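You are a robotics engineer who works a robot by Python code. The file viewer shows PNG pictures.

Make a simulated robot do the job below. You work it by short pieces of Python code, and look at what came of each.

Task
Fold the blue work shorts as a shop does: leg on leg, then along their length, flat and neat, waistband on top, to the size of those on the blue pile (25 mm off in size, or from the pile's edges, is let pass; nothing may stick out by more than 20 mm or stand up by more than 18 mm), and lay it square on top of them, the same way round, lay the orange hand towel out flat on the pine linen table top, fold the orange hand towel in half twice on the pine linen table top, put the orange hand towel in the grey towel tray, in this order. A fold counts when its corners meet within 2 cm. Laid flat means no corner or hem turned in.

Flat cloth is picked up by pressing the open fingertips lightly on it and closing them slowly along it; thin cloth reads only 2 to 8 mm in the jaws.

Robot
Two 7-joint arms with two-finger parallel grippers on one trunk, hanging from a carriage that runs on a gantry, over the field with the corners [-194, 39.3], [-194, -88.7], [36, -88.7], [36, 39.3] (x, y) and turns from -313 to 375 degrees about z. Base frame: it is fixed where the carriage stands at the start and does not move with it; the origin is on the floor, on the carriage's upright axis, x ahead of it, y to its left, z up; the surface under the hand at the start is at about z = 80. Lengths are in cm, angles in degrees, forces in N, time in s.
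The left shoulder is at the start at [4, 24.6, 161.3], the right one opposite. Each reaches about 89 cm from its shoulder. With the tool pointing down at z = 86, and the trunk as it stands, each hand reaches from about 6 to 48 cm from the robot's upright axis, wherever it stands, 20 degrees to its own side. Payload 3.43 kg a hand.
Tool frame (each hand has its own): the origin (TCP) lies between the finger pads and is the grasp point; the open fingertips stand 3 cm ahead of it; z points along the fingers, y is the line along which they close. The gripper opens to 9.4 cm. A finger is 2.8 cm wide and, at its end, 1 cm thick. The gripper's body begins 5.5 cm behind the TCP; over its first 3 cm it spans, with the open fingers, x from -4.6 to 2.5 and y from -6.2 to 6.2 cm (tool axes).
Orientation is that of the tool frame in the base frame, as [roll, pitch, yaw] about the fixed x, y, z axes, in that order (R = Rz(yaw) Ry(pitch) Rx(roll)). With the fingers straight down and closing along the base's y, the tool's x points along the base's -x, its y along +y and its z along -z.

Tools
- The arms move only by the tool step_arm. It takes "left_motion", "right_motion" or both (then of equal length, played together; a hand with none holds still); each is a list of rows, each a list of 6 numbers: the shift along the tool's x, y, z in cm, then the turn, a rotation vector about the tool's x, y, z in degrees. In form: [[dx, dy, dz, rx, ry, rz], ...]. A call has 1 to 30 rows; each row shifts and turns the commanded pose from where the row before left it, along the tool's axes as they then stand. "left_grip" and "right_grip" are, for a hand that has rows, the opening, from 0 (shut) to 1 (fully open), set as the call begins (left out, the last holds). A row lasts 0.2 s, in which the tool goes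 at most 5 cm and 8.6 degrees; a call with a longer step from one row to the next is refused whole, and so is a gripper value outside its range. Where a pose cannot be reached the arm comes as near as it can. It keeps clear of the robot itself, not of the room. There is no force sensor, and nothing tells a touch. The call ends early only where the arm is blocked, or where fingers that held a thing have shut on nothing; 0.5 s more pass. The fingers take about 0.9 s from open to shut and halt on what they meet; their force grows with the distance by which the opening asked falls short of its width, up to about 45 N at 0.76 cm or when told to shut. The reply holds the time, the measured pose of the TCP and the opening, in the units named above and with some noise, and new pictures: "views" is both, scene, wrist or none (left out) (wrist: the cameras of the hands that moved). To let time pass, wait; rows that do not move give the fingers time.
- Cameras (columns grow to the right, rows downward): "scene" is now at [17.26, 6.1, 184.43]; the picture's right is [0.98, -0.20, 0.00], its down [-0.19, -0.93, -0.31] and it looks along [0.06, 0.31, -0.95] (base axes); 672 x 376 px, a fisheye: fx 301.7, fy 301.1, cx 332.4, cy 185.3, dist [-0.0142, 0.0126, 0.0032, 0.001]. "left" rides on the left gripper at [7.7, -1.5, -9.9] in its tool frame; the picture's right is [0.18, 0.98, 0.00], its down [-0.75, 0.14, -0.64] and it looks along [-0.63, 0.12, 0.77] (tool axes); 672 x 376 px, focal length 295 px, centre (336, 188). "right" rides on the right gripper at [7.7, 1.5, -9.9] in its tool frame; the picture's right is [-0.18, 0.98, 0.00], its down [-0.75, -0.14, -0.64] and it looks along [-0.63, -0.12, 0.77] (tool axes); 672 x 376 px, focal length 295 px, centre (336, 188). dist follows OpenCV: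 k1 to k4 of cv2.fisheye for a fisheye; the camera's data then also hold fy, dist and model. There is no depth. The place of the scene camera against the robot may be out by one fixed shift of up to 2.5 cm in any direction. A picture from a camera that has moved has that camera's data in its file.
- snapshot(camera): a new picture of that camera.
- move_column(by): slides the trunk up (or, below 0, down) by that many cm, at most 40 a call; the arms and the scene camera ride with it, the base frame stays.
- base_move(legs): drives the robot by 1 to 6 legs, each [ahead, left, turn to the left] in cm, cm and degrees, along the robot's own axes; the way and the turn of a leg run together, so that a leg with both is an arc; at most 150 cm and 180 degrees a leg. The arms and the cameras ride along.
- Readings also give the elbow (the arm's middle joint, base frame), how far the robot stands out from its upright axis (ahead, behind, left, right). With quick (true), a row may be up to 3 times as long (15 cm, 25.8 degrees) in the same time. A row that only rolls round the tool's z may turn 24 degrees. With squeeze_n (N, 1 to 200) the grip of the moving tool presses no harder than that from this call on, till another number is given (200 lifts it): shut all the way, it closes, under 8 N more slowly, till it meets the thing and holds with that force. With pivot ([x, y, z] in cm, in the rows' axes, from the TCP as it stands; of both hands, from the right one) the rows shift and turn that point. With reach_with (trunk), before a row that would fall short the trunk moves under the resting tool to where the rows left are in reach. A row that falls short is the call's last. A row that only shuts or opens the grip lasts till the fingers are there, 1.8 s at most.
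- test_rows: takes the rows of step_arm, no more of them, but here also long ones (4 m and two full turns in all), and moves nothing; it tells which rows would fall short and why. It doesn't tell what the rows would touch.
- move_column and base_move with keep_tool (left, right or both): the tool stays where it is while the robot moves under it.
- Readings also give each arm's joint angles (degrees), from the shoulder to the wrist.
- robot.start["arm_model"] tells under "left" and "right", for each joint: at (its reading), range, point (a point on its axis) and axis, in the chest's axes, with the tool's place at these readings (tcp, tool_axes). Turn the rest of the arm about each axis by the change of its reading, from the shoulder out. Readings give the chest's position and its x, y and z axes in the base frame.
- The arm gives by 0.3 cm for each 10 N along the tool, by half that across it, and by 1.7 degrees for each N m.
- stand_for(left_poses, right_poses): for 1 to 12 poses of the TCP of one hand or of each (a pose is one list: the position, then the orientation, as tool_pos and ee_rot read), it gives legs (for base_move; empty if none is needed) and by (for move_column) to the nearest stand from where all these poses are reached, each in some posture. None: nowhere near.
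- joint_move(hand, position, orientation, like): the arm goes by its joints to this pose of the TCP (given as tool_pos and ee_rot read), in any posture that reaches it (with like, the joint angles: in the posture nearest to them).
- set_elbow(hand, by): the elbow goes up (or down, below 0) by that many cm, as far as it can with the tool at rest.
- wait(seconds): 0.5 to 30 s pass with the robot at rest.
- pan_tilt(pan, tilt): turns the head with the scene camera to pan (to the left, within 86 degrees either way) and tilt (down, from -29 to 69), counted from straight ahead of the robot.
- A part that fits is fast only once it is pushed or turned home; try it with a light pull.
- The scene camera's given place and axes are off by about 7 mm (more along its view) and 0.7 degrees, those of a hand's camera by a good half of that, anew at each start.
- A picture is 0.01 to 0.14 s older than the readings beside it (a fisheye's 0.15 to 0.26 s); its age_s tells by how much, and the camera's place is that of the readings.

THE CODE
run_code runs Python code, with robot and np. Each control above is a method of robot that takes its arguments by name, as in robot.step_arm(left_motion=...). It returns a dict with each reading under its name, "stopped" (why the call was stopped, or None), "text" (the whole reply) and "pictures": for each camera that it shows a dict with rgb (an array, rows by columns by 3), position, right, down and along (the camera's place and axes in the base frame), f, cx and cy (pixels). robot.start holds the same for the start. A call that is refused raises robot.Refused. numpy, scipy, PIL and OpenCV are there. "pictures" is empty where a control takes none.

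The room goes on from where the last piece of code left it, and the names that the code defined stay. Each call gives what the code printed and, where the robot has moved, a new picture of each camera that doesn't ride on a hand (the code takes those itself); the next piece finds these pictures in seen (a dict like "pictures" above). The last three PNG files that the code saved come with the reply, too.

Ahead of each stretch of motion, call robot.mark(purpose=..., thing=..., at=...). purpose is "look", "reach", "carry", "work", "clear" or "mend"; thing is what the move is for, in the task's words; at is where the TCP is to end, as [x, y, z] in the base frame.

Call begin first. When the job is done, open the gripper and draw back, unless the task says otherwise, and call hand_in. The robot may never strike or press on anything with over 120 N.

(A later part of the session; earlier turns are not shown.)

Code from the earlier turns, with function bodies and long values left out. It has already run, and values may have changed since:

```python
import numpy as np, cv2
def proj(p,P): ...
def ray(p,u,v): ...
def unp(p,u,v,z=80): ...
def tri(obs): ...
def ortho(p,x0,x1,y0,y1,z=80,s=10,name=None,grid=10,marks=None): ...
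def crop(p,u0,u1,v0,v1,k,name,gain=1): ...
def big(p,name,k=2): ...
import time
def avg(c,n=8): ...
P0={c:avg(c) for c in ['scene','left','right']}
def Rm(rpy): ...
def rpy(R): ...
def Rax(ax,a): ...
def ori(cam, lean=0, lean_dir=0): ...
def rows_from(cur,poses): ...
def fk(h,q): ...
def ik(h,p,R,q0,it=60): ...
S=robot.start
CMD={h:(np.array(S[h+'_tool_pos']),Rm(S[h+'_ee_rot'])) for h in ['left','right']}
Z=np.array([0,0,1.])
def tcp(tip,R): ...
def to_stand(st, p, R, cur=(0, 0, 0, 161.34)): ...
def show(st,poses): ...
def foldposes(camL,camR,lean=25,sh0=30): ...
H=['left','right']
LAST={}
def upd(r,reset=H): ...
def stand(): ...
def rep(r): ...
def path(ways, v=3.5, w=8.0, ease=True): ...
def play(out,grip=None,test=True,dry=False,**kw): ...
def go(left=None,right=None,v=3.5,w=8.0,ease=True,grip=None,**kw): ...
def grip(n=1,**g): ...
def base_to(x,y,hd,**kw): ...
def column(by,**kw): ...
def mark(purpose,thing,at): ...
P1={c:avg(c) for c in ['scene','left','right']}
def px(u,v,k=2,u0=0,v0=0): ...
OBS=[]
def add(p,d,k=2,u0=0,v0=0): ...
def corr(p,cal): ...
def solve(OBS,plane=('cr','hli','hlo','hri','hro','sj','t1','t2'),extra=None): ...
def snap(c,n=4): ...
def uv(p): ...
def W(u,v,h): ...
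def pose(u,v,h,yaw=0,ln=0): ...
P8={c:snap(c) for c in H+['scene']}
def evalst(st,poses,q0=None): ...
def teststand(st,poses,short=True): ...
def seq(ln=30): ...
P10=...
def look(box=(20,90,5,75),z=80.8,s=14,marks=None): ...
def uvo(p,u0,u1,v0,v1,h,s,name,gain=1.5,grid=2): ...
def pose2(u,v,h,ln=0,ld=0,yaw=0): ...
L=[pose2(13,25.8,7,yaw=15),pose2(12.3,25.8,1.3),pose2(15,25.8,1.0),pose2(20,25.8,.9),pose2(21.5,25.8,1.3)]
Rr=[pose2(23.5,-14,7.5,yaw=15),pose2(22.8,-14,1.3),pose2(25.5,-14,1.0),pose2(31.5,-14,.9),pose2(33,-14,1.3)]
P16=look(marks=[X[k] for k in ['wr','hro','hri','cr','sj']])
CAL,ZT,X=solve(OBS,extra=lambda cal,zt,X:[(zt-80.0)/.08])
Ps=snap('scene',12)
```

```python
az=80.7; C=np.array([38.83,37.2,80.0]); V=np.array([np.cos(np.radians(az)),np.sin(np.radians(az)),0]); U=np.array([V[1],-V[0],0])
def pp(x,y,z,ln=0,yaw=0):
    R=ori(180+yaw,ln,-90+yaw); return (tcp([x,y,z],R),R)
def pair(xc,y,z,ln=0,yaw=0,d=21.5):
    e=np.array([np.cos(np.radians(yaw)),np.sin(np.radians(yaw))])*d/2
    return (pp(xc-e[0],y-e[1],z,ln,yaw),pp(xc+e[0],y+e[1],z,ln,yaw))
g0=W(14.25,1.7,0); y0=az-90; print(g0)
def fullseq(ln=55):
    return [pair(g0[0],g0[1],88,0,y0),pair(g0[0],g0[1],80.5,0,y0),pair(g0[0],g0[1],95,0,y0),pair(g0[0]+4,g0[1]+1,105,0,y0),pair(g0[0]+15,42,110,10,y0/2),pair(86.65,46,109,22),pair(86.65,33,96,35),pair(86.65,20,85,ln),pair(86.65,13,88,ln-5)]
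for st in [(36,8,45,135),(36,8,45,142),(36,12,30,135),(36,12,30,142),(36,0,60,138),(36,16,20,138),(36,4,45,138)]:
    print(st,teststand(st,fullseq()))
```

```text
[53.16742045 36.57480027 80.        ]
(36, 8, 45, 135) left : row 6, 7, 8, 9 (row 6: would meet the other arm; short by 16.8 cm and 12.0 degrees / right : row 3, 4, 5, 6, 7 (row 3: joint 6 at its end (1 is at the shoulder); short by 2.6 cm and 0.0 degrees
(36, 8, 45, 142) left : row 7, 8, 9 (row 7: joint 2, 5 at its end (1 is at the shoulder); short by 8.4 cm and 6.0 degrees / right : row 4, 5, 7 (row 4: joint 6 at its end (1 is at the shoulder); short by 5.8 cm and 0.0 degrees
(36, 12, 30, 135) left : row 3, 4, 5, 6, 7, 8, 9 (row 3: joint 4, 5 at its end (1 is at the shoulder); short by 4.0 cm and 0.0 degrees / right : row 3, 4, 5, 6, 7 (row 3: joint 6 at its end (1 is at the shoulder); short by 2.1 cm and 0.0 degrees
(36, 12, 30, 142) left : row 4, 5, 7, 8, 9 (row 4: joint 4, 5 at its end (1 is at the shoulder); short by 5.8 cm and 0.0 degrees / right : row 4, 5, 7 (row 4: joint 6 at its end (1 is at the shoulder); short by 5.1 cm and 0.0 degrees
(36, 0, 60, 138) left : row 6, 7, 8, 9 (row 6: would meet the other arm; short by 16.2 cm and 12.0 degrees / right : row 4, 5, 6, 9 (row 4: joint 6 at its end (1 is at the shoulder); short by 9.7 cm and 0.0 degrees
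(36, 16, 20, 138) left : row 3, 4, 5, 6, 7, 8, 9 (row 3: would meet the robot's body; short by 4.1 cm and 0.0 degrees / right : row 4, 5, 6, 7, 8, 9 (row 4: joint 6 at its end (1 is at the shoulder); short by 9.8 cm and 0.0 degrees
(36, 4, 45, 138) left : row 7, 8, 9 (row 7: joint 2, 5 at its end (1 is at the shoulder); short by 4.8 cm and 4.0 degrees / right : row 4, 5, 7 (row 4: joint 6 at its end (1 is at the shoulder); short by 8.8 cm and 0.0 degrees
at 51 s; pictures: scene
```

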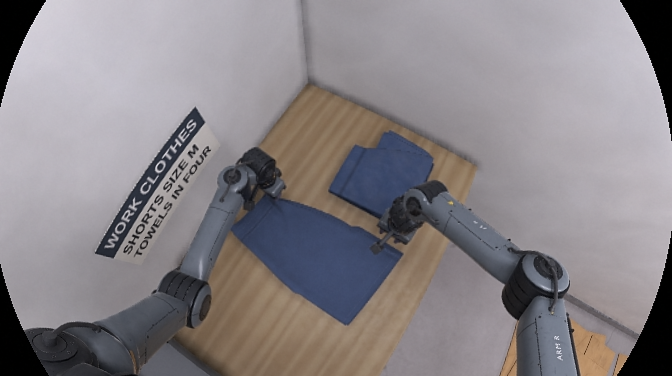

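```python
import re
def testmulti(stages):
    s0=stand(); a={}
    for i,h in enumerate(H):
        a[h+'_motion']=rows_from(CMD[h],[to_stand(st,*p[i],cur=s0) for st,ps in stages for p in ps])
    t=robot.test_rows(**a)['text']
    t=' / '.join(re.findall(r'(?:left|right) hand would fall short: [^(]*\([^;]*;[^;]*',t)) or t
    return t.replace('hand would fall short','').replace('the arm ','').replace(' (1 is at the shoulder)','')
for ln in [45,55]:
  f=fullseq(ln)
  for b in [(36,8,45),(36,4,45),(36,12,35),(36,6,35),(36,0,45),(36,2,55),(36,8,55)]:
    for z2 in [136]:
        print(ln,b,z2,testmulti([(b+(151,),f[:7]),(b+(z2,),f[6:])]))
```

```text
45 (36, 8, 45) 136 left : row 7, 9, 10 (row 7: would meet the robot's body; short by 5.7 cm and 4.0 degrees / right : row 8 (row 8: would meet the other arm; short by 6.3 cm and 0.0 degrees
45 (36, 4, 45) 136 left : row 7, 9, 10 (row 7: would meet the robot's body; short by 2.8 cm and 2.0 degrees / right : row 9 (row 9: would meet the other arm; short by 15.5 cm and 9.0 degrees
45 (36, 12, 35) 136 left : row 7, 8, 9, 10 (row 7: would meet the other arm; short by 8.3 cm and 5.0 degrees / right : row 7 (row 7: would meet the other arm; short by 8.5 cm and 6.0 degrees
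45 (36, 6, 35) 136 left : row 9, 10 (row 9: joint 2, 5 at its end; short by 17.6 cm and 11.0 degrees / right : row 4, 5 (row 4: would meet the robot's body; short by 9.6 cm and 0.0 degrees
45 (36, 0, 45) 136 left : row 7, 9, 10 (row 7: would meet the robot's body; short by 0.6 cm and 0.0 degrees / right : row 4, 5 (row 4: would meet the robot's body; short by 5.9 cm and 0.0 degrees
45 (36, 2, 55) 136 left : row 7, 8, 9, 10 (row 7: would meet the robot's body; short by 8.8 cm and 6.0 degrees / right : row 10 (row 10: would meet the other arm; short by 5.2 cm and 3.0 degrees
45 (36, 8, 55) 136 left : row 6, 7, 8, 9, 10 (row 6: joint 2, 5 at its end; short by 0.6 cm and 0.0 degrees / right : row 10 (row 10: would meet the robot's body; short by 7.5 cm and 5.0 degrees
55 (36, 8, 45) 136 left : row 7, 9, 10 (row 7: would meet the robot's body; short by 5.7 cm and 4.0 degrees / right : row 8 (row 8: would meet the other arm; short by 6.3 cm and 0.0 degrees
55 (36, 4, 45) 136 left : row 7, 9, 10 (row 7: would meet the robot's body; short by 2.8 cm and 2.0 degrees / right : row 9 (row 9: would meet the other arm; short by 15.9 cm and 18.0 degrees
55 (36, 12, 35) 136 left : row 7, 8, 9, 10 (row 7: would meet the other arm; short by 8.3 cm and 5.0 degrees / right : row 7 (row 7: would meet the other arm; short by 8.5 cm and 6.0 degrees
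55 (36, 6, 35) 136 left : row 9, 10 (row 9: joint 2, 5 at its end; short by 18.1 cm and 20.0 degrees / right : row 4, 5 (row 4: would meet the robot's body; short by 9.6 cm and 0.0 degrees
55 (36, 0, 45) 136 left : row 7, 9, 10 (row 7: would meet the robot's body; short by 0.6 cm and 0.0 degrees / right : row 4, 5 (row 4: would meet the robot's body; short by 5.9 cm and 0.0 degrees
55 (36, 2, 55) 136 left : row 7, 8, 9, 10 (row 7: would meet the robot's body; short by 8.8 cm and 6.0 degrees / right : row 9, 10 (row 9: would meet the other arm; short by 8.6 cm and 10.0 degrees
55 (36, 8, 55) 136 left : row 6, 7, 8, 9, 10 (row 6: joint 2, 5 at its end; short by 0.6 cm and 0.0 degrees / right : row 9 (row 9: would meet the robot's body; short by 7.8 cm and 9.0 degrees
at 51 s; pictures: scene
```

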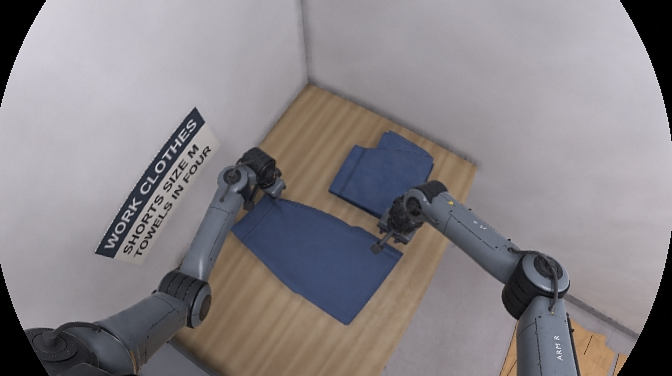

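```python
def fullseq(ln=50):
    return [pair(g0[0],g0[1],88,0,y0),pair(g0[0],g0[1],80.5,0,y0),pair(g0[0],g0[1],95,0,y0),pair(g0[0]+3,g0[1]+1,105,5,y0),pair(g0[0]+15,42,110,15,y0/2),pair(86.65,46,109,25),pair(86.65,36,98.5,32),pair(86.65,28,91,40),pair(86.65,20,85,ln),pair(86.65,14,87,ln-5)]
f=fullseq(); t0=time.time(); ok1=[]
for x in [36]:
  for y in [2,8,14,20]:
    for hd in [25,32,40,48]:
      for z in [146,151]:
        t=testmulti([((x,y,hd,z),f[:7])])
        if 'every' in t: ok1.append((x,y,hd,z))
        print((x,y,hd,z),t[:170])
print(ok1,time.time()-t0)
```

```text
(36, 2, 25, 146) right : row 1, 2, 3, 4, 5, 6, 7 (row 1: would meet the robot's body; short by 2.2 cm and 1.0 degrees
(36, 2, 25, 151) left : row 6, 7 (row 6: would meet the other arm; short by 1.8 cm and 1.0 degrees / right : row 1, 2, 3, 4, 6, 7 (row 1: would meet the robot's body; short by 4.6 cm and 
(36, 2, 32, 146) right : row 2, 3, 4, 5, 6 (row 2: would meet the robot's body; short by 2.5 cm and 0.0 degrees
(36, 2, 32, 151) right : row 2, 3, 4, 5, 6, 7 (row 2: would meet the robot's body; short by 7.4 cm and 0.0 degrees
(36, 2, 40, 146) left : row 6 (row 6: would meet the other arm; short by 15.5 cm and 9.0 degrees / right : row 3, 4, 5, 6 (row 3: would meet the robot's body; short by 2.4 cm and 0.0 degr
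(36, 2, 40, 151) right : row 2, 4, 5 (row 2: would meet the robot's body; short by 0.9 cm and 0.0 degrees
(36, 2, 48, 146) every row is in reach
(36, 2, 48, 151) every row is in reach
(36, 8, 25, 146) left : row 4, 6 (row 4: joint 4, 5 at its end; short by 2.4 cm and 1.0 degrees / right : row 3, 4, 5, 6 (row 3: would meet the robot's body; short by 3.2 cm and 0.0 degre
(36, 8, 25, 151) right : row 2, 4, 5, 6, 7 (row 2: would meet the robot's body; short by 3.6 cm and 0.0 degrees
(36, 8, 32, 146) left : row 6, 7 (row 6: would meet the other arm; short by 8.9 cm and 5.0 degrees / right : row 3, 6, 7 (row 3: would meet the robot's body; short by 2.4 cm and 0.0 degre
(36, 8, 32, 151) left : row 6 (row 6: would meet the other arm; short by 18.0 cm and 10.0 degrees / right : row 4, 5, 6 (row 4: would meet the robot's body; short by 9.1 cm and 4.0 degree
(36, 8, 40, 146) left : row 7 (row 7: joint 2, 5 at its end; short by 0.6 cm and 1.0 degrees
(36, 8, 40, 151) left : row 7 (row 7: would meet the other arm; short by 4.3 cm and 2.0 degrees / right : row 5 (row 5: would meet the robot's body; short by 3.5 cm and 3.0 degrees
(36, 8, 48, 146) left : row 7 (row 7: joint 2, 5 at its end; short by 7.3 cm and 3.0 degrees
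(36, 8, 48, 151) left : row 7 (row 7: would meet the robot's body; short by 3.7 cm and 2.0 degrees
(36, 14, 25, 146) left : row 4, 5, 6, 7 (row 4: would meet the robot's body; short by 4.4 cm and 2.0 degrees / right : row 5, 6, 7 (row 5: would meet the robot's body; short by 10.0 cm and
(36, 14, 25, 151) left : row 7 (row 7: would meet the other arm; short by 6.7 cm and 3.0 degrees / right : row 5, 6, 7 (row 5: would meet the robot's body; short by 10.3 cm and 8.0 degrees
(36, 14, 32, 146) left : row 7 (row 7: would meet the other arm; short by 8.2 cm and 4.0 degrees / right : row 5, 7 (row 5: would meet the robot's body; short by 4.3 cm and 3.0 degrees
(36, 14, 32, 151) left : row 6, 7 (row 6: would meet the other arm; short by 8.6 cm and 5.0 degrees / right : row 5, 6 (row 5: would meet the robot's body; short by 2.9 cm and 2.0 degrees
(36, 14, 40, 146) left : row 7 (row 7: joint 2, 5 at its end; short by 6.3 cm and 3.0 degrees / right : row 7 (row 7: would meet the robot's body; short by 3.7 cm and 2.0 degrees
(36, 14, 40, 151) left : row 7 (row 7: would meet the other arm; short by 9.3 cm and 4.0 degrees / right : row 6, 7 (row 6: would meet the robot's body; short by 15.2 cm and 9.0 degrees
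(36, 14, 48, 146) left : row 7 (row 7: joint 2, 5 at its end; short by 13.4 cm and 7.0 degrees / right : row 7 (row 7: would meet the robot's body; short by 3.4 cm and 2.0 degrees
(36, 14, 48, 151) left : row 7 (row 7: joint 2, 5 at its end; short by 13.5 cm and 7.0 degrees
(36, 20, 25, 146) left : row 4, 5, 6, 7 (row 4: joint 4 at its end; short by 3.4 cm and 2.0 degrees / right : row 5, 6, 7 (row 5: would meet the robot's body; short by 4.3 cm and 3.0 degre
(36, 20, 25, 151) left : row 5, 6, 7 (row 5: would meet the robot's body; short by 9.6 cm and 8.0 degrees / right : row 5, 6, 7 (row 5: would meet the robot's body; short by 2.3 cm and 2.0
(36, 20, 32, 146) left : row 4, 5, 6, 7 (row 4: would meet the robot's body; short by 5.4 cm and 3.0 degrees / right : row 7 (row 7: would meet the robot's body; short by 9.6 cm and 4.0 de
(36, 20, 32, 151) left : row 5, 6, 7 (row 5: joint 5, 7 at its end; short by 12.0 cm and 10.0 degrees / right : row 6 (row 6: would meet the robot's body; short by 17.6 cm and 10.0 degrees
(36, 20, 40, 146) left : row 7 (row 7: joint 2, 5 at its end; short by 12.4 cm and 6.0 degrees / right : row 7 (row 7: would meet the robot's body; short by 7.3 cm and 3.0 degrees
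(36, 20, 40, 151) left : row 7 (row 7: would meet the other arm; short by 14.2 cm and 7.0 degrees / right : row 6, 7 (row 6: would meet the robot's body; short by 11.5 cm and 7.0 degrees
(36, 20, 48, 146) left : row 6, 7 (row 6: joint 2, 5 at its end; short by 3.3 cm and 2.0 degrees / right : row 7 (row 7: would meet the robot's body; short by 5.3 cm and 2.0 degrees
(36, 20, 48, 151) left : row 6, 7 (row 6: joint 2, 5 at its end; short by 3.4 cm and 2.0 degrees / right : row 7 (row 7: would meet the robot's body; short by 7.3 cm and 3.0 degrees
[(36, 2, 48, 146), (36, 2, 48, 151)] 23.954779624938965
at 51 s; pictures: scene
```

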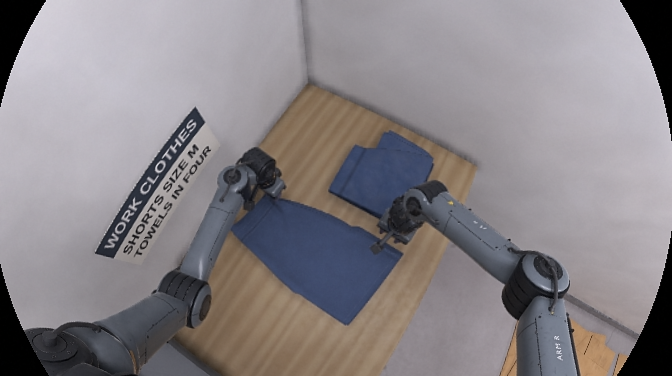

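```python
for b1 in [(36,2,48,144),(36,0,50,144),(36,-2,50,146),(36,0,48,142)]:
    print(b1,testmulti([(b1,f[:8])])[:200])
for z in [144]:
  for y in [-8,-13,-18]:
    for hd in [30,39,48]:
        t=testmulti([((36,2,48,z),f[:7]),((36,y,hd,z),f[6:])])
        print((y,hd,z),t[:200])
```

```text
(36, 2, 48, 144) left : row 8 (row 8: joint 2, 5 at its end; short by 11.5 cm and 8.0 degrees
(36, 0, 50, 144) left : row 8 (row 8: would meet the robot's body; short by 7.6 cm and 6.0 degrees
(36, -2, 50, 146) left : row 8 (row 8: would meet the robot's body; short by 6.6 cm and 5.0 degrees
(36, 0, 48, 142) left : row 8 (row 8: joint 2, 5 at its end; short by 10.4 cm and 7.0 degrees
(-8, 30, 144) left : row 10 (row 10: would meet the robot's body; short by 4.5 cm and 4.0 degrees / right : row 8, 9, 10 (row 8: is stretched; short by 6.5 cm and 4.0 degrees
(-8, 39, 144) left : row 10, 11 (row 10: would meet the robot's body; short by 1.9 cm and 2.0 degrees
(-8, 48, 144) left : row 9, 10, 11 (row 9: would meet the robot's body; short by 0.7 cm and 0.0 degrees
(-13, 30, 144) left : row 10 (row 10: would meet the robot's body; short by 2.6 cm and 2.0 degrees / right : row 8, 9, 10, 11 (row 8: is stretched; short by 12.1 cm and 6.0 degrees
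(-13, 39, 144) left : row 10 (row 10: would meet the robot's body; short by 5.7 cm and 5.0 degrees / right : row 8, 9 (row 8: is stretched; short by 5.7 cm and 2.0 degrees
(-13, 48, 144) left : row 10, 11 (row 10: would meet the robot's body; short by 9.2 cm and 9.0 degrees
(-18, 30, 144) right : row 8, 9, 10, 11 (row 8: is stretched; short by 17.6 cm and 8.0 degrees
(-18, 39, 144) left : row 10 (row 10: would meet the robot's body; short by 4.1 cm and 4.0 degrees / right : row 8, 9, 10 (row 8: is stretched; short by 11.3 cm and 4.0 degrees
(-18, 48, 144) left : row 10, 11 (row 10: would meet the robot's body; short by 7.0 cm and 6.0 degrees / right : row 8, 9 (row 8: is stretched; short by 5.1 cm and 0.0 degrees
at 51 s; pictures: scene
```

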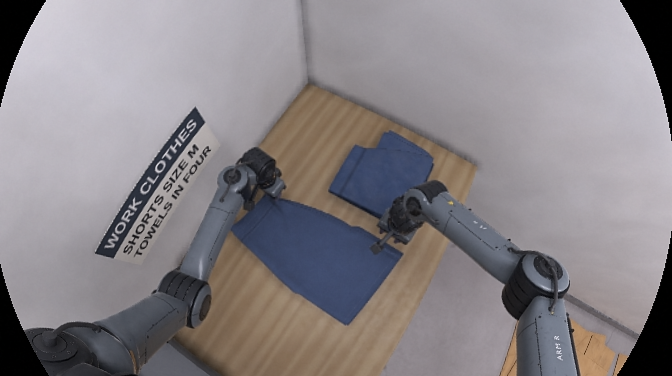

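```python
def fullseq(ln=45):
    return [pair(g0[0],g0[1],88,0,y0),pair(g0[0],g0[1],80.5,0,y0),pair(g0[0],g0[1],95,10,y0),pair(g0[0]+3,g0[1]+1,105,20,y0),pair(g0[0]+15,42,110,25,y0/2),pair(86.65,46,109,25),pair(86.65,36,98.5,30),pair(86.65,28,91,36),pair(86.65,20,85,ln),pair(86.65,16,88,ln-15)]
f=fullseq(45)
for z in [136,140]:
  for b1 in [(36,2,48),(36,-2,50),(36,-4,54)]:
    print(b1,z,testmulti([(b1+(z,),f[:7])])[:200])
for z in [136,140]:
  for y in [-8,-12,-16]:
    for hd in [34,40,46]:
        t=testmulti([((36,0,49,max(z,140)),f[:7]),((36,y,hd,z),f[6:])])
        print((y,hd,z),t[:200])
```

```text
(36, 2, 48) 136 every row is in reach
(36, -2, 50) 136 every row is in reach
(36, -4, 54) 136 left : row 7 (row 7: joint 2, 5 at its end; short by 1.3 cm and 1.0 degrees
(36, 2, 48) 140 every row is in reach
(36, -2, 50) 140 every row is in reach
(36, -4, 54) 140 every row is in reach
(-8, 34, 136) left : row 10, 11 (row 10: joint 2, 5 at its end; short by 4.3 cm and 4.0 degrees
(-8, 40, 136) left : row 10, 11 (row 10: would meet the other arm; short by 8.7 cm and 8.0 degrees / right : row 10 (row 10: would meet the other arm; short by 8.3 cm and 7.0 degrees
(-8, 46, 136) left : row 10, 11 (row 10: joint 2, 5 at its end; short by 10.1 cm and 9.0 degrees
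(-12, 34, 136) left : row 10 (row 10: joint 2, 5 at its end; short by 1.2 cm and 1.0 degrees / right : row 8, 9 (row 8: is stretched; short by 4.9 cm and 2.0 degrees
(-12, 40, 136) left : row 10, 11 (row 10: joint 2, 5 at its end; short by 3.5 cm and 3.0 degrees / right : row 8 (row 8: is stretched; short by 0.6 cm and 0.0 degrees
(-12, 46, 136) left : row 10 (row 10: would meet the robot's body; short by 2.6 cm and 2.0 degrees
(-16, 34, 136) left : row 10, 11 (row 10: would meet the other arm; short by 0.6 cm and 1.0 degrees / right : row 8, 9 (row 8: is stretched; short by 9.7 cm and 4.0 degrees
(-16, 40, 136) right : row 8, 9 (row 8: is stretched; short by 5.5 cm and 1.0 degrees
(-16, 46, 136) right : row 8 (row 8: is stretched; short by 1.3 cm and 0.0 degrees
(-8, 34, 140) left : row 10 (row 10: would meet the robot's body; short by 1.7 cm and 2.0 degrees / right : row 8 (row 8: is stretched; short by 1.8 cm and 1.0 degrees
(-8, 40, 140) left : row 10 (row 10: would meet the robot's body; short by 4.2 cm and 4.0 degrees
(-8, 46, 140) left : row 10, 11 (row 10: would meet the robot's body; short by 6.8 cm and 6.0 degrees
(-12, 34, 140) right : row 8, 9 (row 8: is stretched; short by 6.5 cm and 3.0 degrees
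(-12, 40, 140) left : row 10 (row 10: would meet the robot's body; short by 2.0 cm and 2.0 degrees / right : row 8 (row 8: is stretched; short by 2.4 cm and 1.0 degrees
(-12, 46, 140) left : row 10 (row 10: would meet the robot's body; short by 4.5 cm and 4.0 degrees
(-16, 34, 140) right : row 8, 9, 10 (row 8: is stretched; short by 11.2 cm and 5.0 degrees
(-16, 40, 140) right : row 8, 9 (row 8: is stretched; short by 6.8 cm and 2.0 degrees
(-16, 46, 140) left : row 10 (row 10: would meet the robot's body; short by 2.6 cm and 2.0 degrees / right : row 8, 9 (row 8: is stretched; short by 2.9 cm and 0.0 degrees
at 51 s; pictures: scene
```

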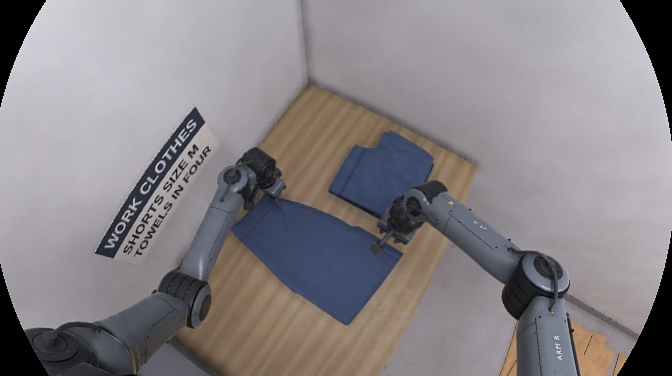

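```python
def fullseq(ln=45):
    return [pair(g0[0],g0[1],88,0,y0),pair(g0[0],g0[1],80.5,0,y0),pair(g0[0],g0[1],95,10,y0),pair(g0[0]+3,g0[1]+1,105,20,y0),pair(g0[0]+15,42,110,25,y0/2),pair(86.65,46,109,25),pair(86.65,34.5,97,30),pair(86.65,28,91,36),pair(86.65,20,85,ln),pair(86.65,16,88,ln-15)]
f=fullseq(45); good=[]
for b1 in [(35.7,-3,48,135),(35.7,-2,48,135)]:
  for b2 in [(35.7,-16,43,135),(35.7,-17,44,135),(35.7,-15,41,135)]:
    t=testmulti([(b1,f[:7]),(b2,f[6:])]); print(b1,b2,t[:200])
    if 'every' in t: good.append((b1,b2))
if good:
    B1,B2=good[0]
    mark('reach','blue work shorts',f[1][1][0])
    base_to(*B1[:3]); column(B1[3]-stand()[3],keep_tool='both')
    print(LAST['left_joint angles'],LAST['right_joint angles'],LAST['left_elbow'],LAST['right_elbow'])
    print(testmulti([(stand(),f[:7]),(B2,f[6:])]))
    P17=look((30,110,5,72),81,14)
```

```text
(35.7, -3, 48, 135) (35.7, -16, 43, 135) right : row 1, 2, 3, 8 (row 1: would meet the robot's body; short by 1.8 cm and 3.0 degrees
(35.7, -3, 48, 135) (35.7, -17, 44, 135) right : row 1, 2, 3, 8 (row 1: would meet the robot's body; short by 1.8 cm and 3.0 degrees
(35.7, -3, 48, 135) (35.7, -15, 41, 135) right : row 1, 2, 3, 8 (row 1: would meet the robot's body; short by 1.8 cm and 3.0 degrees
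(35.7, -2, 48, 135) (35.7, -16, 43, 135) right : row 2, 8 (row 2: would meet the robot's body; short by 5.6 cm and 0.0 degrees
(35.7, -2, 48, 135) (35.7, -17, 44, 135) right : row 2, 8 (row 2: would meet the robot's body; short by 5.6 cm and 0.0 degrees
(35.7, -2, 48, 135) (35.7, -15, 41, 135) right : row 2, 8 (row 2: would meet the robot's body; short by 5.6 cm and 0.0 degrees
at 51 s; pictures: scene
```

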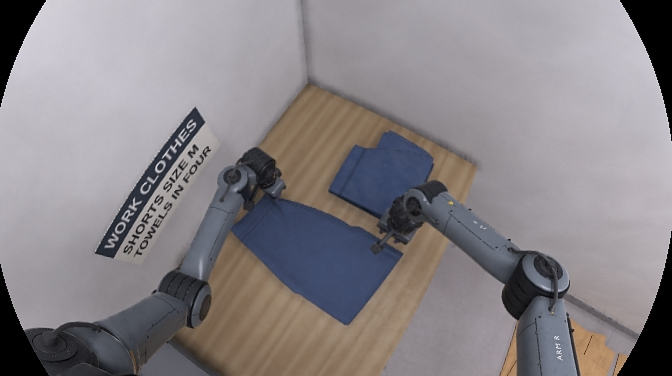

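```python
def fullseq(ln=45,yh=34,lh=32):
    return [pair(g0[0],g0[1],88,0,y0),pair(g0[0],g0[1],80.5,0,y0),pair(g0[0],g0[1],95,10,y0),pair(g0[0]+3,g0[1]+1,105,20,y0),pair(g0[0]+15,42,110,25,y0/2),pair(86.65,46,109,25),pair(86.65,yh,yh+62.5,lh),pair(86.65,28,91,36),pair(86.65,20,85,ln),pair(86.65,16,88,ln-15)]
for yh in [35,33,31]:
  f=fullseq(45,yh)
  for b1 in [(35.7,-2,51,136),(35.7,-4,52,136),(35.7,-4,50,137),(35.7,-6,54,137)]:
    print(yh,b1,testmulti([(b1,f[:7])])[:150])
  for b2 in [(35.7,-16,43,136),(35.7,-15,44,136),(35.7,-17,46,136)]:
    print(yh,'   ',b2,testmulti([((35.7,-2,51,136),f[:6]),(b2,f[6:])])[:150])
```

```text
35 (35.7, -2, 51, 136) left : row 7 (row 7: joint 2, 5 at its end; short by 2.0 cm and 1.0 degrees
35 (35.7, -4, 52, 136) left : row 7 (row 7: joint 2, 5 at its end; short by 1.1 cm and 1.0 degrees
35 (35.7, -4, 50, 137) right : row 1, 2, 3 (row 1: would meet the robot's body; short by 1.1 cm and 2.0 degrees
35 (35.7, -6, 54, 137) every row is in reach
35     (35.7, -16, 43, 136) right : row 7 (row 7: is stretched; short by 3.1 cm and 2.0 degrees
35     (35.7, -15, 44, 136) right : row 7 (row 7: is stretched; short by 0.7 cm and 0.0 degrees
35     (35.7, -17, 46, 136) right : row 7 (row 7: is stretched; short by 2.0 cm and 1.0 degrees
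33 (35.7, -2, 51, 136) left : row 7 (row 7: joint 2, 5 at its end; short by 3.7 cm and 2.0 degrees
33 (35.7, -4, 52, 136) left : row 7 (row 7: joint 2, 5 at its end; short by 3.3 cm and 1.0 degrees
33 (35.7, -4, 50, 137) right : row 1, 2, 3 (row 1: would meet the robot's body; short by 1.1 cm and 2.0 degrees
33 (35.7, -6, 54, 137) every row is in reach
33     (35.7, -16, 43, 136) right : row 7 (row 7: is stretched; short by 1.0 cm and 1.0 degrees
33     (35.7, -15, 44, 136) every row is in reach
33     (35.7, -17, 46, 136) every row is in reach
31 (35.7, -2, 51, 136) left : row 7 (row 7: joint 2, 5 at its end; short by 6.6 cm and 2.0 degrees
31 (35.7, -4, 52, 136) left : row 7 (row 7: joint 2, 5 at its end; short by 5.5 cm and 2.0 degrees
31 (35.7, -4, 50, 137) left : row 7 (row 7: joint 2, 5 at its end; short by 2.3 cm and 1.0 degrees / right : row 1, 2, 3 (row 1: would meet the robot's body; short by 1.1 cm
31 (35.7, -6, 54, 137) every row is in reach
31     (35.7, -16, 43, 136) every row is in reach
31     (35.7, -15, 44, 136) every row is in reach
31     (35.7, -17, 46, 136) every row is in reach
at 51 s; pictures: scene
```

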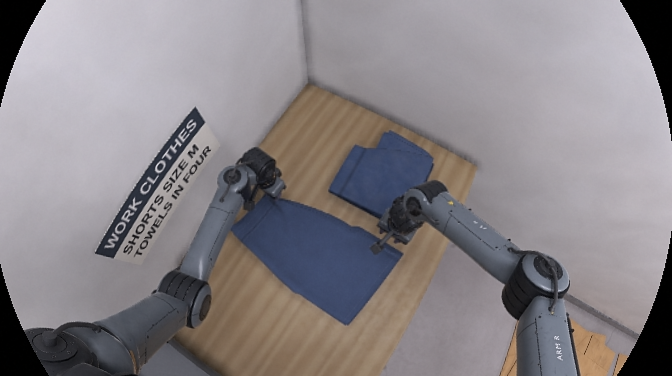

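```python
f=fullseq(45,32); B1=(35.7,-6,54,137); B2=(35.7,-16,43,137)
mark('reach','blue work shorts',f[1][1][0])
base_to(*B1[:3]); column(B1[3]-stand()[3],keep_tool='both')
print(LAST['left_joint angles'],LAST['right_joint angles'],LAST['left_elbow'],LAST['right_elbow'])
print(testmulti([(stand(),f[:7]),(B2,f[6:])]))
P17=look((30,110,5,72),81,14)
```

```text
t=53.6 stop=None | l [43.15 48.45 89.96] err [0. 0. 0.] w=1.99 | r [71.29 23.93 90.01] err [0. 0. 0.] w=3.99
stand [ 35.2  -5.5  53.9 151.4]
t=55.9 stop=None | l [43.15 48.45 90.05] err [0. 0. 0.] w=1.99 | r [71.33 23.96 90.09] err [0. 0. 0.] w=3.99
stand [ 35.3  -5.6  53.9 140.2]
[10.0, -2.5, 9.4, 87.9, -29.0, -98.5, -0.6] [61.7, 24.6, -90.8, 82.7, -73.4, -23.9, 165.3] [23.8, 18.8, 107.4] [83.3, -0.6, 124.9]
left : row 4, 5, 6, 7, 8, 9, 10, 11 (row 4: would meet the robot's body; short by 2.3 cm and 2.0 degrees / right : row 1, 3, 4, 5, 6, 8 (row 1: joint 5, 7 at its end; short by 8.6 cm and 28.0 degrees
at 56 s; pictures: scene, a.png, b.png, c.png
```

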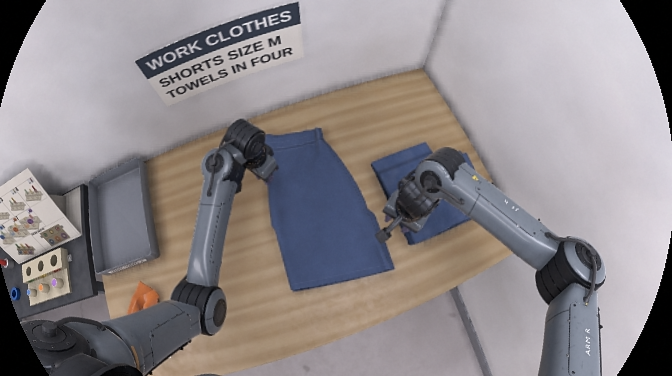

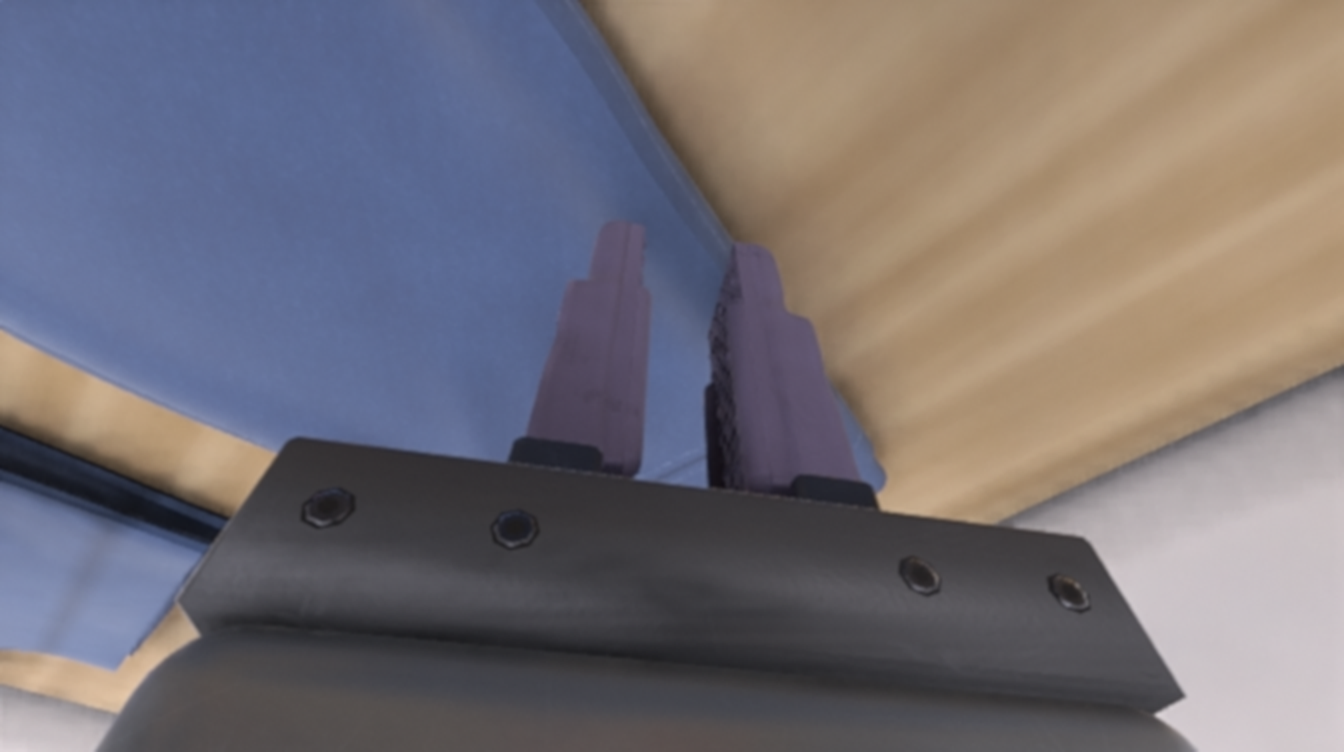

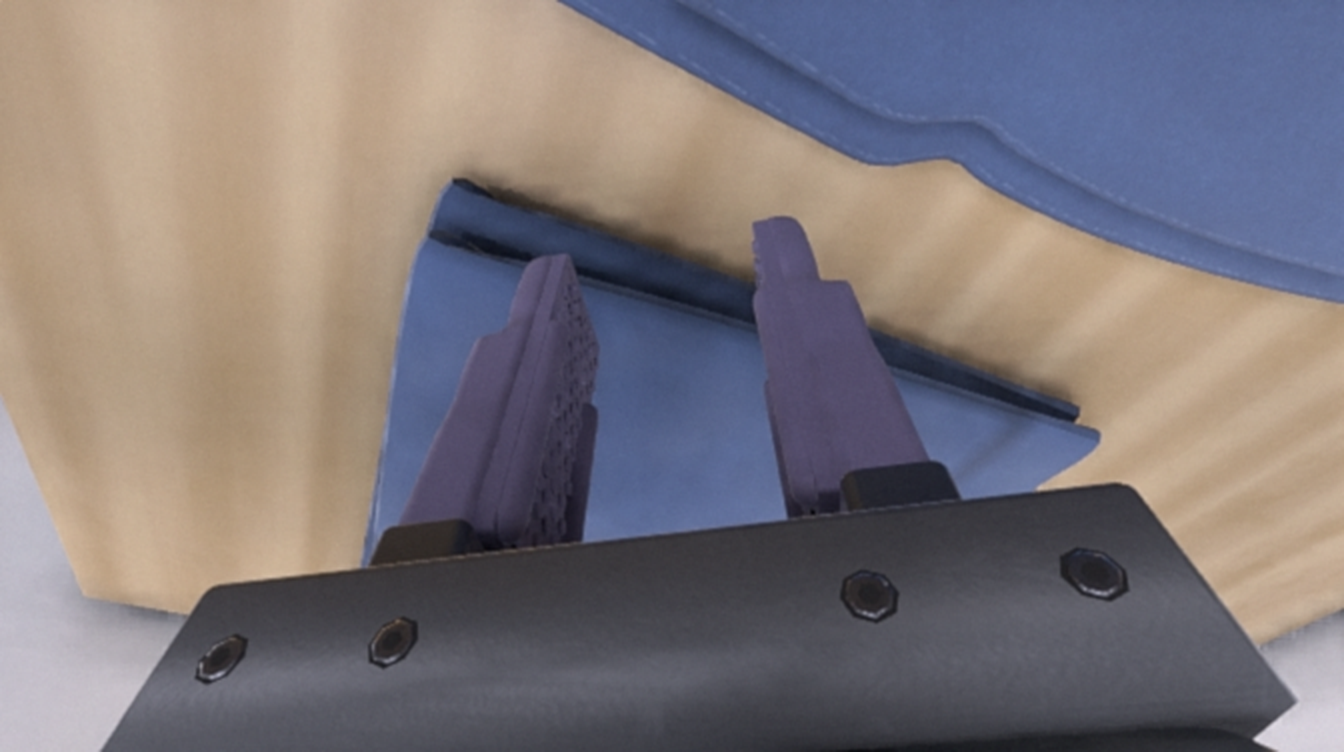

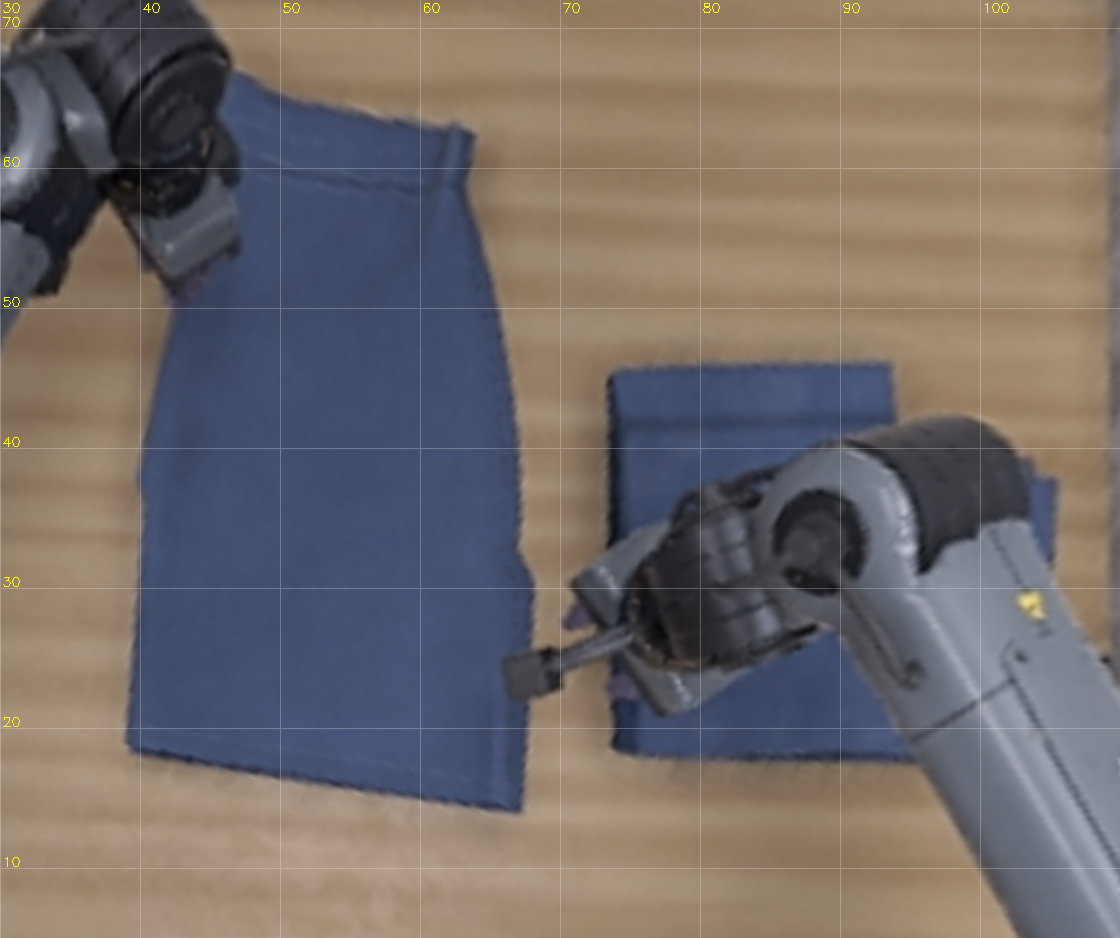

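```python
def family(h,st,P,n=24,seed=0):
    rs=np.random.RandomState(seed); rg=np.array(S['arm_model'][h]['range']); p,R=to_stand(st,*P,cur=(0,0,0,0)); out=[]
    for k in range(n):
        q0=[rs.uniform(0,80),rs.uniform(-10,50),rs.uniform(-120,120),rs.uniform(40,110),rs.uniform(-60,60),rs.uniform(-100,20),rs.uniform(-150,150)]
        q,e,pts=ik(h,p,R,q0)
        if e<.2: out.append((q,pts))
    out.sort(key=lambda a:a[0][2]); return out
s1=stand()
for k in [0,3,5,6]:
    print('pose',k)
    fam=family('right',s1,f[k][1],30)
    for q,pts in fam[::max(1,len(fam)//6)]: print('  ',np.round(q),np.round(pts[3]))
for dz in [0,-3]:
  st=s1[:3]+(s1[3]+dz,)
  s0=stand()
  print(dz,robot.test_rows(left_motion=rows_from(CMD['left'],[to_stand(st,*p[0],cur=s0) for p in f[:7]]))['text'])
```

```text
pose 0
   [  83.   -5. -128.   65.  -53.    9. -132.] [ 37. -19.  -6.]
   [  55.    1.  -70.   53.  -81.  -38. -164.] [ 32. -22. -18.]
   [ 25. -17. -35.  61.  65. -92.  36.] [ 20. -13. -28.]
   [ 27. -20. -31.  57.  74. -89.  26.] [ 21. -11. -27.]
   [ 27. -20. -31.  57.  74. -89.  26.] [ 21. -11. -27.]
   [ 21. -11. -23.  71. -22. -95. 110.] [ 18. -17. -30.]
   [ 23. -12. -19.  68. -41. -94. 126.] [ 19. -17. -29.]
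pose 3
   [  93.   18. -106.   99.  -62.  -16. -128.] [ 37. -32.   1.]
   [  72.   20.  -79.   95.  -81.  -30. -138.] [ 36. -33.  -9.]
   [  35.    4.  -55.   96.   78. -112.   43.] [ 25. -25. -27.]
   [  28.    1.  -45.   99.   58. -107.   54.] [ 22. -23. -29.]
   [  23.   -1.  -39.  102.   41. -104.   64.] [ 20. -22. -30.]
   [  19.   -5.  -31.  103.   18. -103.   78.] [ 17. -20. -31.]
   [  16.  -19.   -8.  101.  -46. -105.  117.] [ 16. -13. -30.]
pose 5
   [  95.   10. -134.   32.  -36.   37. -168.] [ 38. -28.   1.]
   [  94.   10. -133.   32.  -37.   37. -169.] [ 38. -28.   0.]
   [ 64.   2.   9.  31. -38. -73.  85.] [ 36. -26. -12.]
   [ 60.  -3.  15.  40. -16. -80.  63.] [ 35. -24. -14.]
   [ 61.  -8.  17.  40.  15. -80.  33.] [ 35. -21. -14.]
   [ 65.  -9.  21.  35.  31. -76.  17.] [ 36. -20. -11.]
   [ 75.  -9.  36.  21.  48. -63.  -3.] [ 37. -21.  -6.]
   [ 83.  -5.  48.   5.  50. -50.  -7.] [ 38. -24.  -2.]
pose 6
   [  91.   36. -138.   70.  -12.   11. -169.] [ 33. -43.  -2.]
   [  90.   36. -137.   70.  -12.   11. -169.] [ 33. -43.  -2.]
   [ 32.   2.  27.  63. -51. -70.  80.] [ 25. -27. -27.]
   [ 32.  -5.  33.  67. -37. -76.  61.] [ 24. -24. -27.]
   [ 33. -10.  36.  70. -15. -79.  38.] [ 25. -20. -27.]
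   [ 39. -16.  40.  68.  26. -78.  -3.] [ 27. -17. -24.]
   [ 46. -18.  47.  64.  46. -73. -27.] [ 29. -16. -21.]
   [ 60. -19.  71.  59.  61. -56. -55.] [ 33. -16. -15.]
0 left hand would fall short: row 4, 5, 6, 7 (row 4: the arm would meet the robot's body; short by 2.3 cm and 2.0 degrees; no clear posture reaches the last pose from here; with reach_with the robot looks for a place from which the rows are in reach)
-3 left hand would fall short: row 4, 5, 6, 7 (row 4: joint 6 at its end (1 is at the shoulder); short by 4.6 cm and 4.0 degrees; no clear posture reaches the last pose from here; with reach_with the robot looks for a place from which the rows are in reach)
at 56 s; pictures: scene
```

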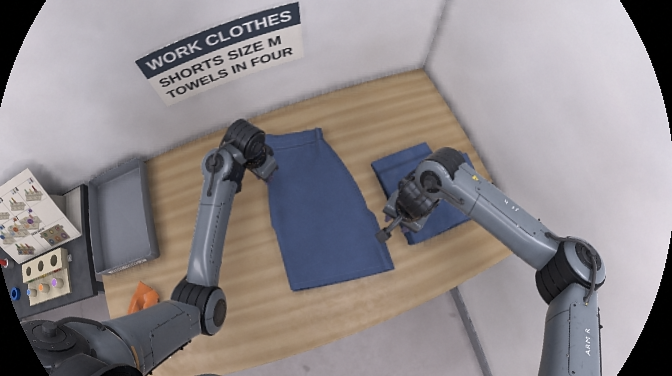

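```python
print('right now')
fam=family('right',s1,CMD['right'],60)
for q,pts in fam[::max(1,len(fam)//12)]: print('  ',np.round(q),np.round(pts[3]))
for k in [0,2,3,4,5,6]:
    print('pose',k)
    fam=family('left',s1,f[k][0],40)
    for q,pts in fam[::max(1,len(fam)//5)]: print('  ',np.round(q),np.round(pts[3]))
```

```text
right now
   [  92.    9. -142.   90.  -38.    2. -169.] [ 38. -28.  -1.]
   [  92.    9. -142.   90.  -38.    2. -169.] [ 38. -28.  -1.]
   [ 53.  24. -77.  81. -80. -33. 160.] [ 30. -36. -19.]
   [  19.    4.  -42.   81.   81. -105.  -20.] [ 17. -25. -31.]
   [  19.    4.  -42.   81.   80. -105.  -20.] [ 17. -25. -31.]
   [  19.    4.  -42.   81.   80. -105.  -19.] [ 17. -25. -31.]
   [  19.    4.  -42.   81.   80. -105.  -19.] [ 17. -25. -31.]
   [  13.    3.  -35.   86.   59. -101.   -4.] [ 14. -24. -32.]
   [  8.   1. -26.  91.  29. -99.  17.] [ 12. -24. -33.]
   [  6.  -1. -20.  92.   8. -98.  32.] [ 11. -23. -33.]
   [  6.  -4. -12.  92. -18. -99.  51.] [ 11. -22. -33.]
   [   9.   -9.   -1.   87.  -55. -101.   78.] [ 12. -19. -33.]
   [  13.  -13.    7.   81.  -78. -104.   94.] [ 15. -17. -32.]
pose 0
   [  93.   26. -141.  104.  -41.   -8.  100.] [35. 38. -1.]
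   [ 49.  40. -76.  98. -80. -32.  78.] [ 25.  44. -18.]
   [  11.   19.  -42.   98.   81. -111. -103.] [ 12.  34. -32.]
   [  -5.   -0.   -6.  106.   -5. -101.  -53.] [  4.  24. -34.]
   [   4.  -20.   24.   99.  -77. -110.  -11.] [  9.  14. -32.]
pose 2
   [  99.   29. -135.  118.  -53.  -20.  109.] [35. 39.  3.]
   [ 69.  42. -94. 115. -81. -32.  99.] [ 29.  45. -10.]
   [   6.   26.  -41.  118.   53. -108.  -71.] [ 10.  38. -31.]
   [  -7.    5.  -11.  120.  -10. -104.  -42.] [  3.  27. -34.]
   [  -6.  -10.    5.  118.  -48. -107.  -24.] [  4.  19. -34.]
pose 3
   [ 109.   26. -127.  126.  -68.  -19.  122.] [34. 37.  8.]
   [ 100.   31. -116.  125.  -78.  -22.  120.] [34. 40.  4.]
   [  99.   31. -115.  125.  -78.  -22.  120.] [34. 40.  4.]
   [  98.   32. -114.  125.  -80.  -23.  120.] [34. 40.  3.]
   [  98.   32. -114.  125.  -80.  -23.  120.] [34. 40.  3.]
   [  98.   32. -114.  125.  -80.  -23.  120.] [34. 40.  3.]
   [  98.   32. -113.  125.  -80.  -23.  120.] [34. 40.  3.]
   [  98.   32. -113.  124.  -80.  -23.  119.] [34. 40.  3.]
pose 4
   [ 105.   14. -114.  102.  -79.  -12.  119.] [37. 30.  7.]
   [ 105.   14. -113.  102.  -80.  -12.  119.] [37. 30.  7.]
   [ 104.   14. -112.  102.  -81.  -13.  118.] [37. 30.  7.]
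   [ 104.   14. -112.  102.  -81.  -13.  118.] [37. 30.  7.]
pose 5
   [ 55. -18. -49.  48.  52. -98. -60.] [ 31.  12. -16.]
   [ 56. -20. -48.  44.  59. -96. -67.] [ 31.  11. -15.]
   [ 53. -14. -47.  55.  33. -99. -43.] [ 31.  14. -18.]
   [  52.  -13.  -42.   59.    7. -100.  -22.] [ 31.  15. -18.]
   [ 53. -13. -35.  57. -23. -99.   2.] [ 31.  15. -18.]
   [ 61. -16. -29.  43. -61. -95.  36.] [ 33.  14. -13.]
pose 6
   [ 40. -20. -70.  49.  42. -89. -30.] [ 25.  10. -23.]
   [ 40. -20. -70.  49.  42. -89. -30.] [ 25.  10. -23.]
   [ 40. -20. -70.  49.  42. -89. -29.] [ 25.  10. -23.]
   [ 42. -15. -65.  56.  -7. -92.  14.] [ 26.  13. -23.]
   [ 43. -15. -63.  55. -18. -92.  23.] [ 27.  13. -23.]
at 56 s; pictures: none, as the robot has not moved
```

```python
def fullseq(ln=45,yh=32,lh=36,ll=40):
    return [pair(g0[0],g0[1],90,0,y0),pair(g0[0],g0[1],80.5,0,y0),pair(g0[0],g0[1]+.5,95,22,y0),pair(g0[0]+3,g0[1]+3,104,ll,y0),pair(g0[0]+15,44,109.5,ll,y0/2),pair(86.65,46.5,109,35),pair(86.65,yh,yh+62.5,lh),pair(86.65,28,91,38),pair(86.65,20,85,ln),pair(86.65,16,88,ln-15)]
f=fullseq()
def track(h,st,ps,q):
    for P in ps:
        p,R=to_stand(st,*P,cur=(0,0,0,0)); q,e,pts=ik(h,p,R,q); print('  ',h[0],np.round(q),round(e,1),np.round(pts[3]))
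    return q
for z in [140.2,143]:
    print(z)
    q=track('left',s1[:3]+(z,),[p[0] for p in f[:7]],LAST['left_joint angles']); track('left',B2[:3]+(z,),[p[0] for p in f[6:]],q)
    q=track('right',s1[:3]+(z,),[p[1] for p in f[:7]],[21,-11,-25,70,-10,-95,100]); track('right',B2[:3]+(z,),[p[1] for p in f[6:]],q)
s0=stand()
print(robot.test_rows(left_motion=rows_from(CMD['left'],[p[0] for p in f[:4]]))['text'])
```

```text
140.2
   l [  -2.  -14.   12.  106.  -48. -107.  -29.] 0.0 [  6.  17. -33.]
   l [ -2.   1.   1.  91. -48. -89. -16.] 0.0 [  6.  25. -34.]
   l [ -8.  10. -10. 121. -48. -97.  -4.] 0.0 [  3.  30. -34.]
   l [   5.   22.  -25.  128.  -50. -105.   14.] 0.0 [  9.  36. -32.]
   l [  27.   10.  -35.  109.  -38. -112.    7.] 0.0 [ 21.  28. -29.]
   l [ 54. -10. -45.  58. -30. -98.  15.] 0.0 [ 32.  16. -17.]
   l [ 45. -15. -67.  54. -22. -92.  30.] 0.0 [ 27.  13. -22.]
   l [ 44.   3. -55.  63. -26. -91.  27.] 0.0 [ 29.  24. -23.]
   l [ 43.   0. -63.  59. -22. -90.  32.] 0.0 [ 28.  22. -24.]
   l [ 42. -11. -81.  44. -14. -87.  40.] 0.0 [ 26.  15. -24.]
   l [ 36.  -7. -62.  60. -21. -92.  34.] 0.0 [ 25.  18. -26.]
   r [ 20. -11. -25.  75. -10. -98. 100.] 0.0 [ 18. -17. -30.]
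   r [ 22. -10. -27.  58.  -9. -82. 101.] 0.0 [ 19. -17. -30.]
   r [ 10.  -3. -29.  98. -11. -86. 103.] 0.0 [ 12. -21. -33.]
   r [  8.  -2. -25. 109. -12. -77. 101.] 0.0 [ 12. -22. -33.]
   r [ 25. -17.   5.  94. -28. -83.  84.] 0.0 [ 20. -15. -28.]
   r [ 55.  -4.  21.  48. -28. -74.  69.] 0.0 [ 33. -24. -17.]
   r [ 32.  -5.  36.  66. -43. -72.  64.] 0.0 [ 24. -24. -27.]
   r [ 58. -12.  30.  19.   0. -51.  30.] 1.6 [ 36. -22. -12.]
   r [ 52. -11.  33.  24.  -4. -52.  27.] 0.0 [ 32. -20. -19.]
   r [ 39. -10.  46.  38. -19. -54.  23.] 0.0 [ 27. -21. -25.]
   r [ 34. -12.  29.  56.  -9. -71.  29.] 0.0 [ 25. -19. -26.]
143
   l [  -2.  -10.   10.  102.  -48. -102.  -26.] 0.0 [  6.  19. -34.]
   l [ -0.   5.  -5.  86. -45. -83. -14.] 0.0 [  7.  28. -34.]
   l [ -6.  18. -17. 118. -41. -92.  -0.] 0.0 [  3.  34. -33.]
   l [   9.   31.  -36.  126.  -41. -100.   18.] 0.0 [ 11.  40. -29.]
   l [  26.   12.  -38.  107.  -38. -109.   12.] 0.0 [ 21.  30. -29.]
   l [ 54. -10. -48.  55. -30. -94.  17.] 0.0 [ 32.  17. -18.]
   l [ 45. -17. -70.  48. -21. -87.  31.] 0.0 [ 27.  12. -22.]
   l [ 44.   2. -58.  58. -25. -86.  29.] 0.0 [ 29.  23. -23.]
   l [ 44.  -1. -66.  53. -21. -85.  33.] 0.0 [ 28.  21. -24.]
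   l [ 42. -15. -83.  34. -11. -80.  39.] 0.0 [ 26.  13. -23.]
   l [ 37.  -9. -65.  54. -20. -87.  36.] 0.0 [ 25.  17. -26.]
   r [ 20. -11. -25.  71. -10. -94. 100.] 0.0 [ 18. -17. -30.]
   r [ 24. -11. -28.  50.  -8. -76. 101.] 0.0 [ 20. -17. -29.]
   r [  9.  -2. -30.  94. -10. -81. 103.] 0.0 [ 12. -22. -33.]
   r [  7.   0. -27. 107. -11. -73. 102.] 0.0 [ 11. -23. -33.]
   r [ 23. -15.   4.  91. -31. -78.  89.] 0.0 [ 20. -16. -29.]
   r [ 54.  -1.  18.  43. -31. -69.  73.] 0.0 [ 33. -25. -17.]
   r [ 30.   0.  30.  61. -45. -64.  70.] 0.0 [ 23. -26. -28.]
   r [ 62.  -8.  32.   5.  -0. -42.  28.] 2.1 [ 33. -19. -17.]
   r [ 59.  -5.  40.   5.  -0. -40.  19.] 0.8 [ 33. -21. -18.]
   r [ 49.   3.  35.   5. -24. -34.  30.] 0.0 [ 31. -28. -20.]
   r [ 60.   7. -52.   5. -50.  -4. 108.] 1.3 [ 34. -26. -15.]
left hand would fall short: row 4 (row 4: the arm would meet the robot's body; short by 1.0 cm and 2.0 degrees; another posture of the arm reaches the last pose; with reach_with the robot looks for a place from which the rows are in reach)
at 56 s; pictures: scene
```

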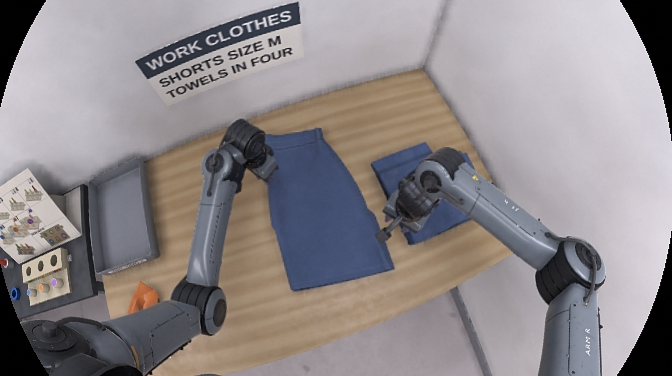

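```python
def simjm(h,P,like):
    st=stand(); p,R=to_stand(st,*P,cur=(0,0,0,0)); q1,e,_=ik(h,p,R,like); q0=np.array(LAST[h+'_joint angles']); print(np.round(q1),e)
    A=Rax(Z,st[2]); o=np.array([st[0],st[1],st[3]])
    for t in np.linspace(0,1,9):
        tt,RR,pts,_=fk(h,q0+(q1-q0)*t); print(np.round(A@(tt+3*RR[:,2])+o,1),np.round(A@pts[3]+o),np.round(A@pts[5]+o))
    return q1
preR=pair(g0[0],g0[1],92,0,y0)[1]
q1=simjm('right',preR,[21,-8,-30,70,0,-95,95])
```

```text
[  20.  -11.  -27.   78.   -1. -101.   93.] 0.010103795226239259
[71.3 23.9 87.1] [ 83.  -1. 125.] [ 71.  24. 109.]
[66.5 32.1 88.5] [ 81.   0. 122.] [ 67.  27. 110.]
[63.2 38.7 91.3] [ 78.   1. 120.] [ 63.  30. 111.]
[61.7 43.5 94.5] [ 75.   1. 118.] [ 60.  32. 113.]
[62.1 46.  96.9] [ 72.   1. 116.] [ 59.  34. 115.]
[63.6 46.2 97.8] [ 69.   1. 114.] [ 59.  35. 116.]
[65.  44.1 97. ] [ 66.   1. 112.] [ 60.  36. 117.]
[65.3 40.1 94.7] [ 63.  -0. 111.] [ 62.  36. 116.]
[63.8 34.8 92. ] [ 59.  -1. 110.] [ 64.  35. 114.]
at 56 s; pictures: none, as the robot has not moved
```

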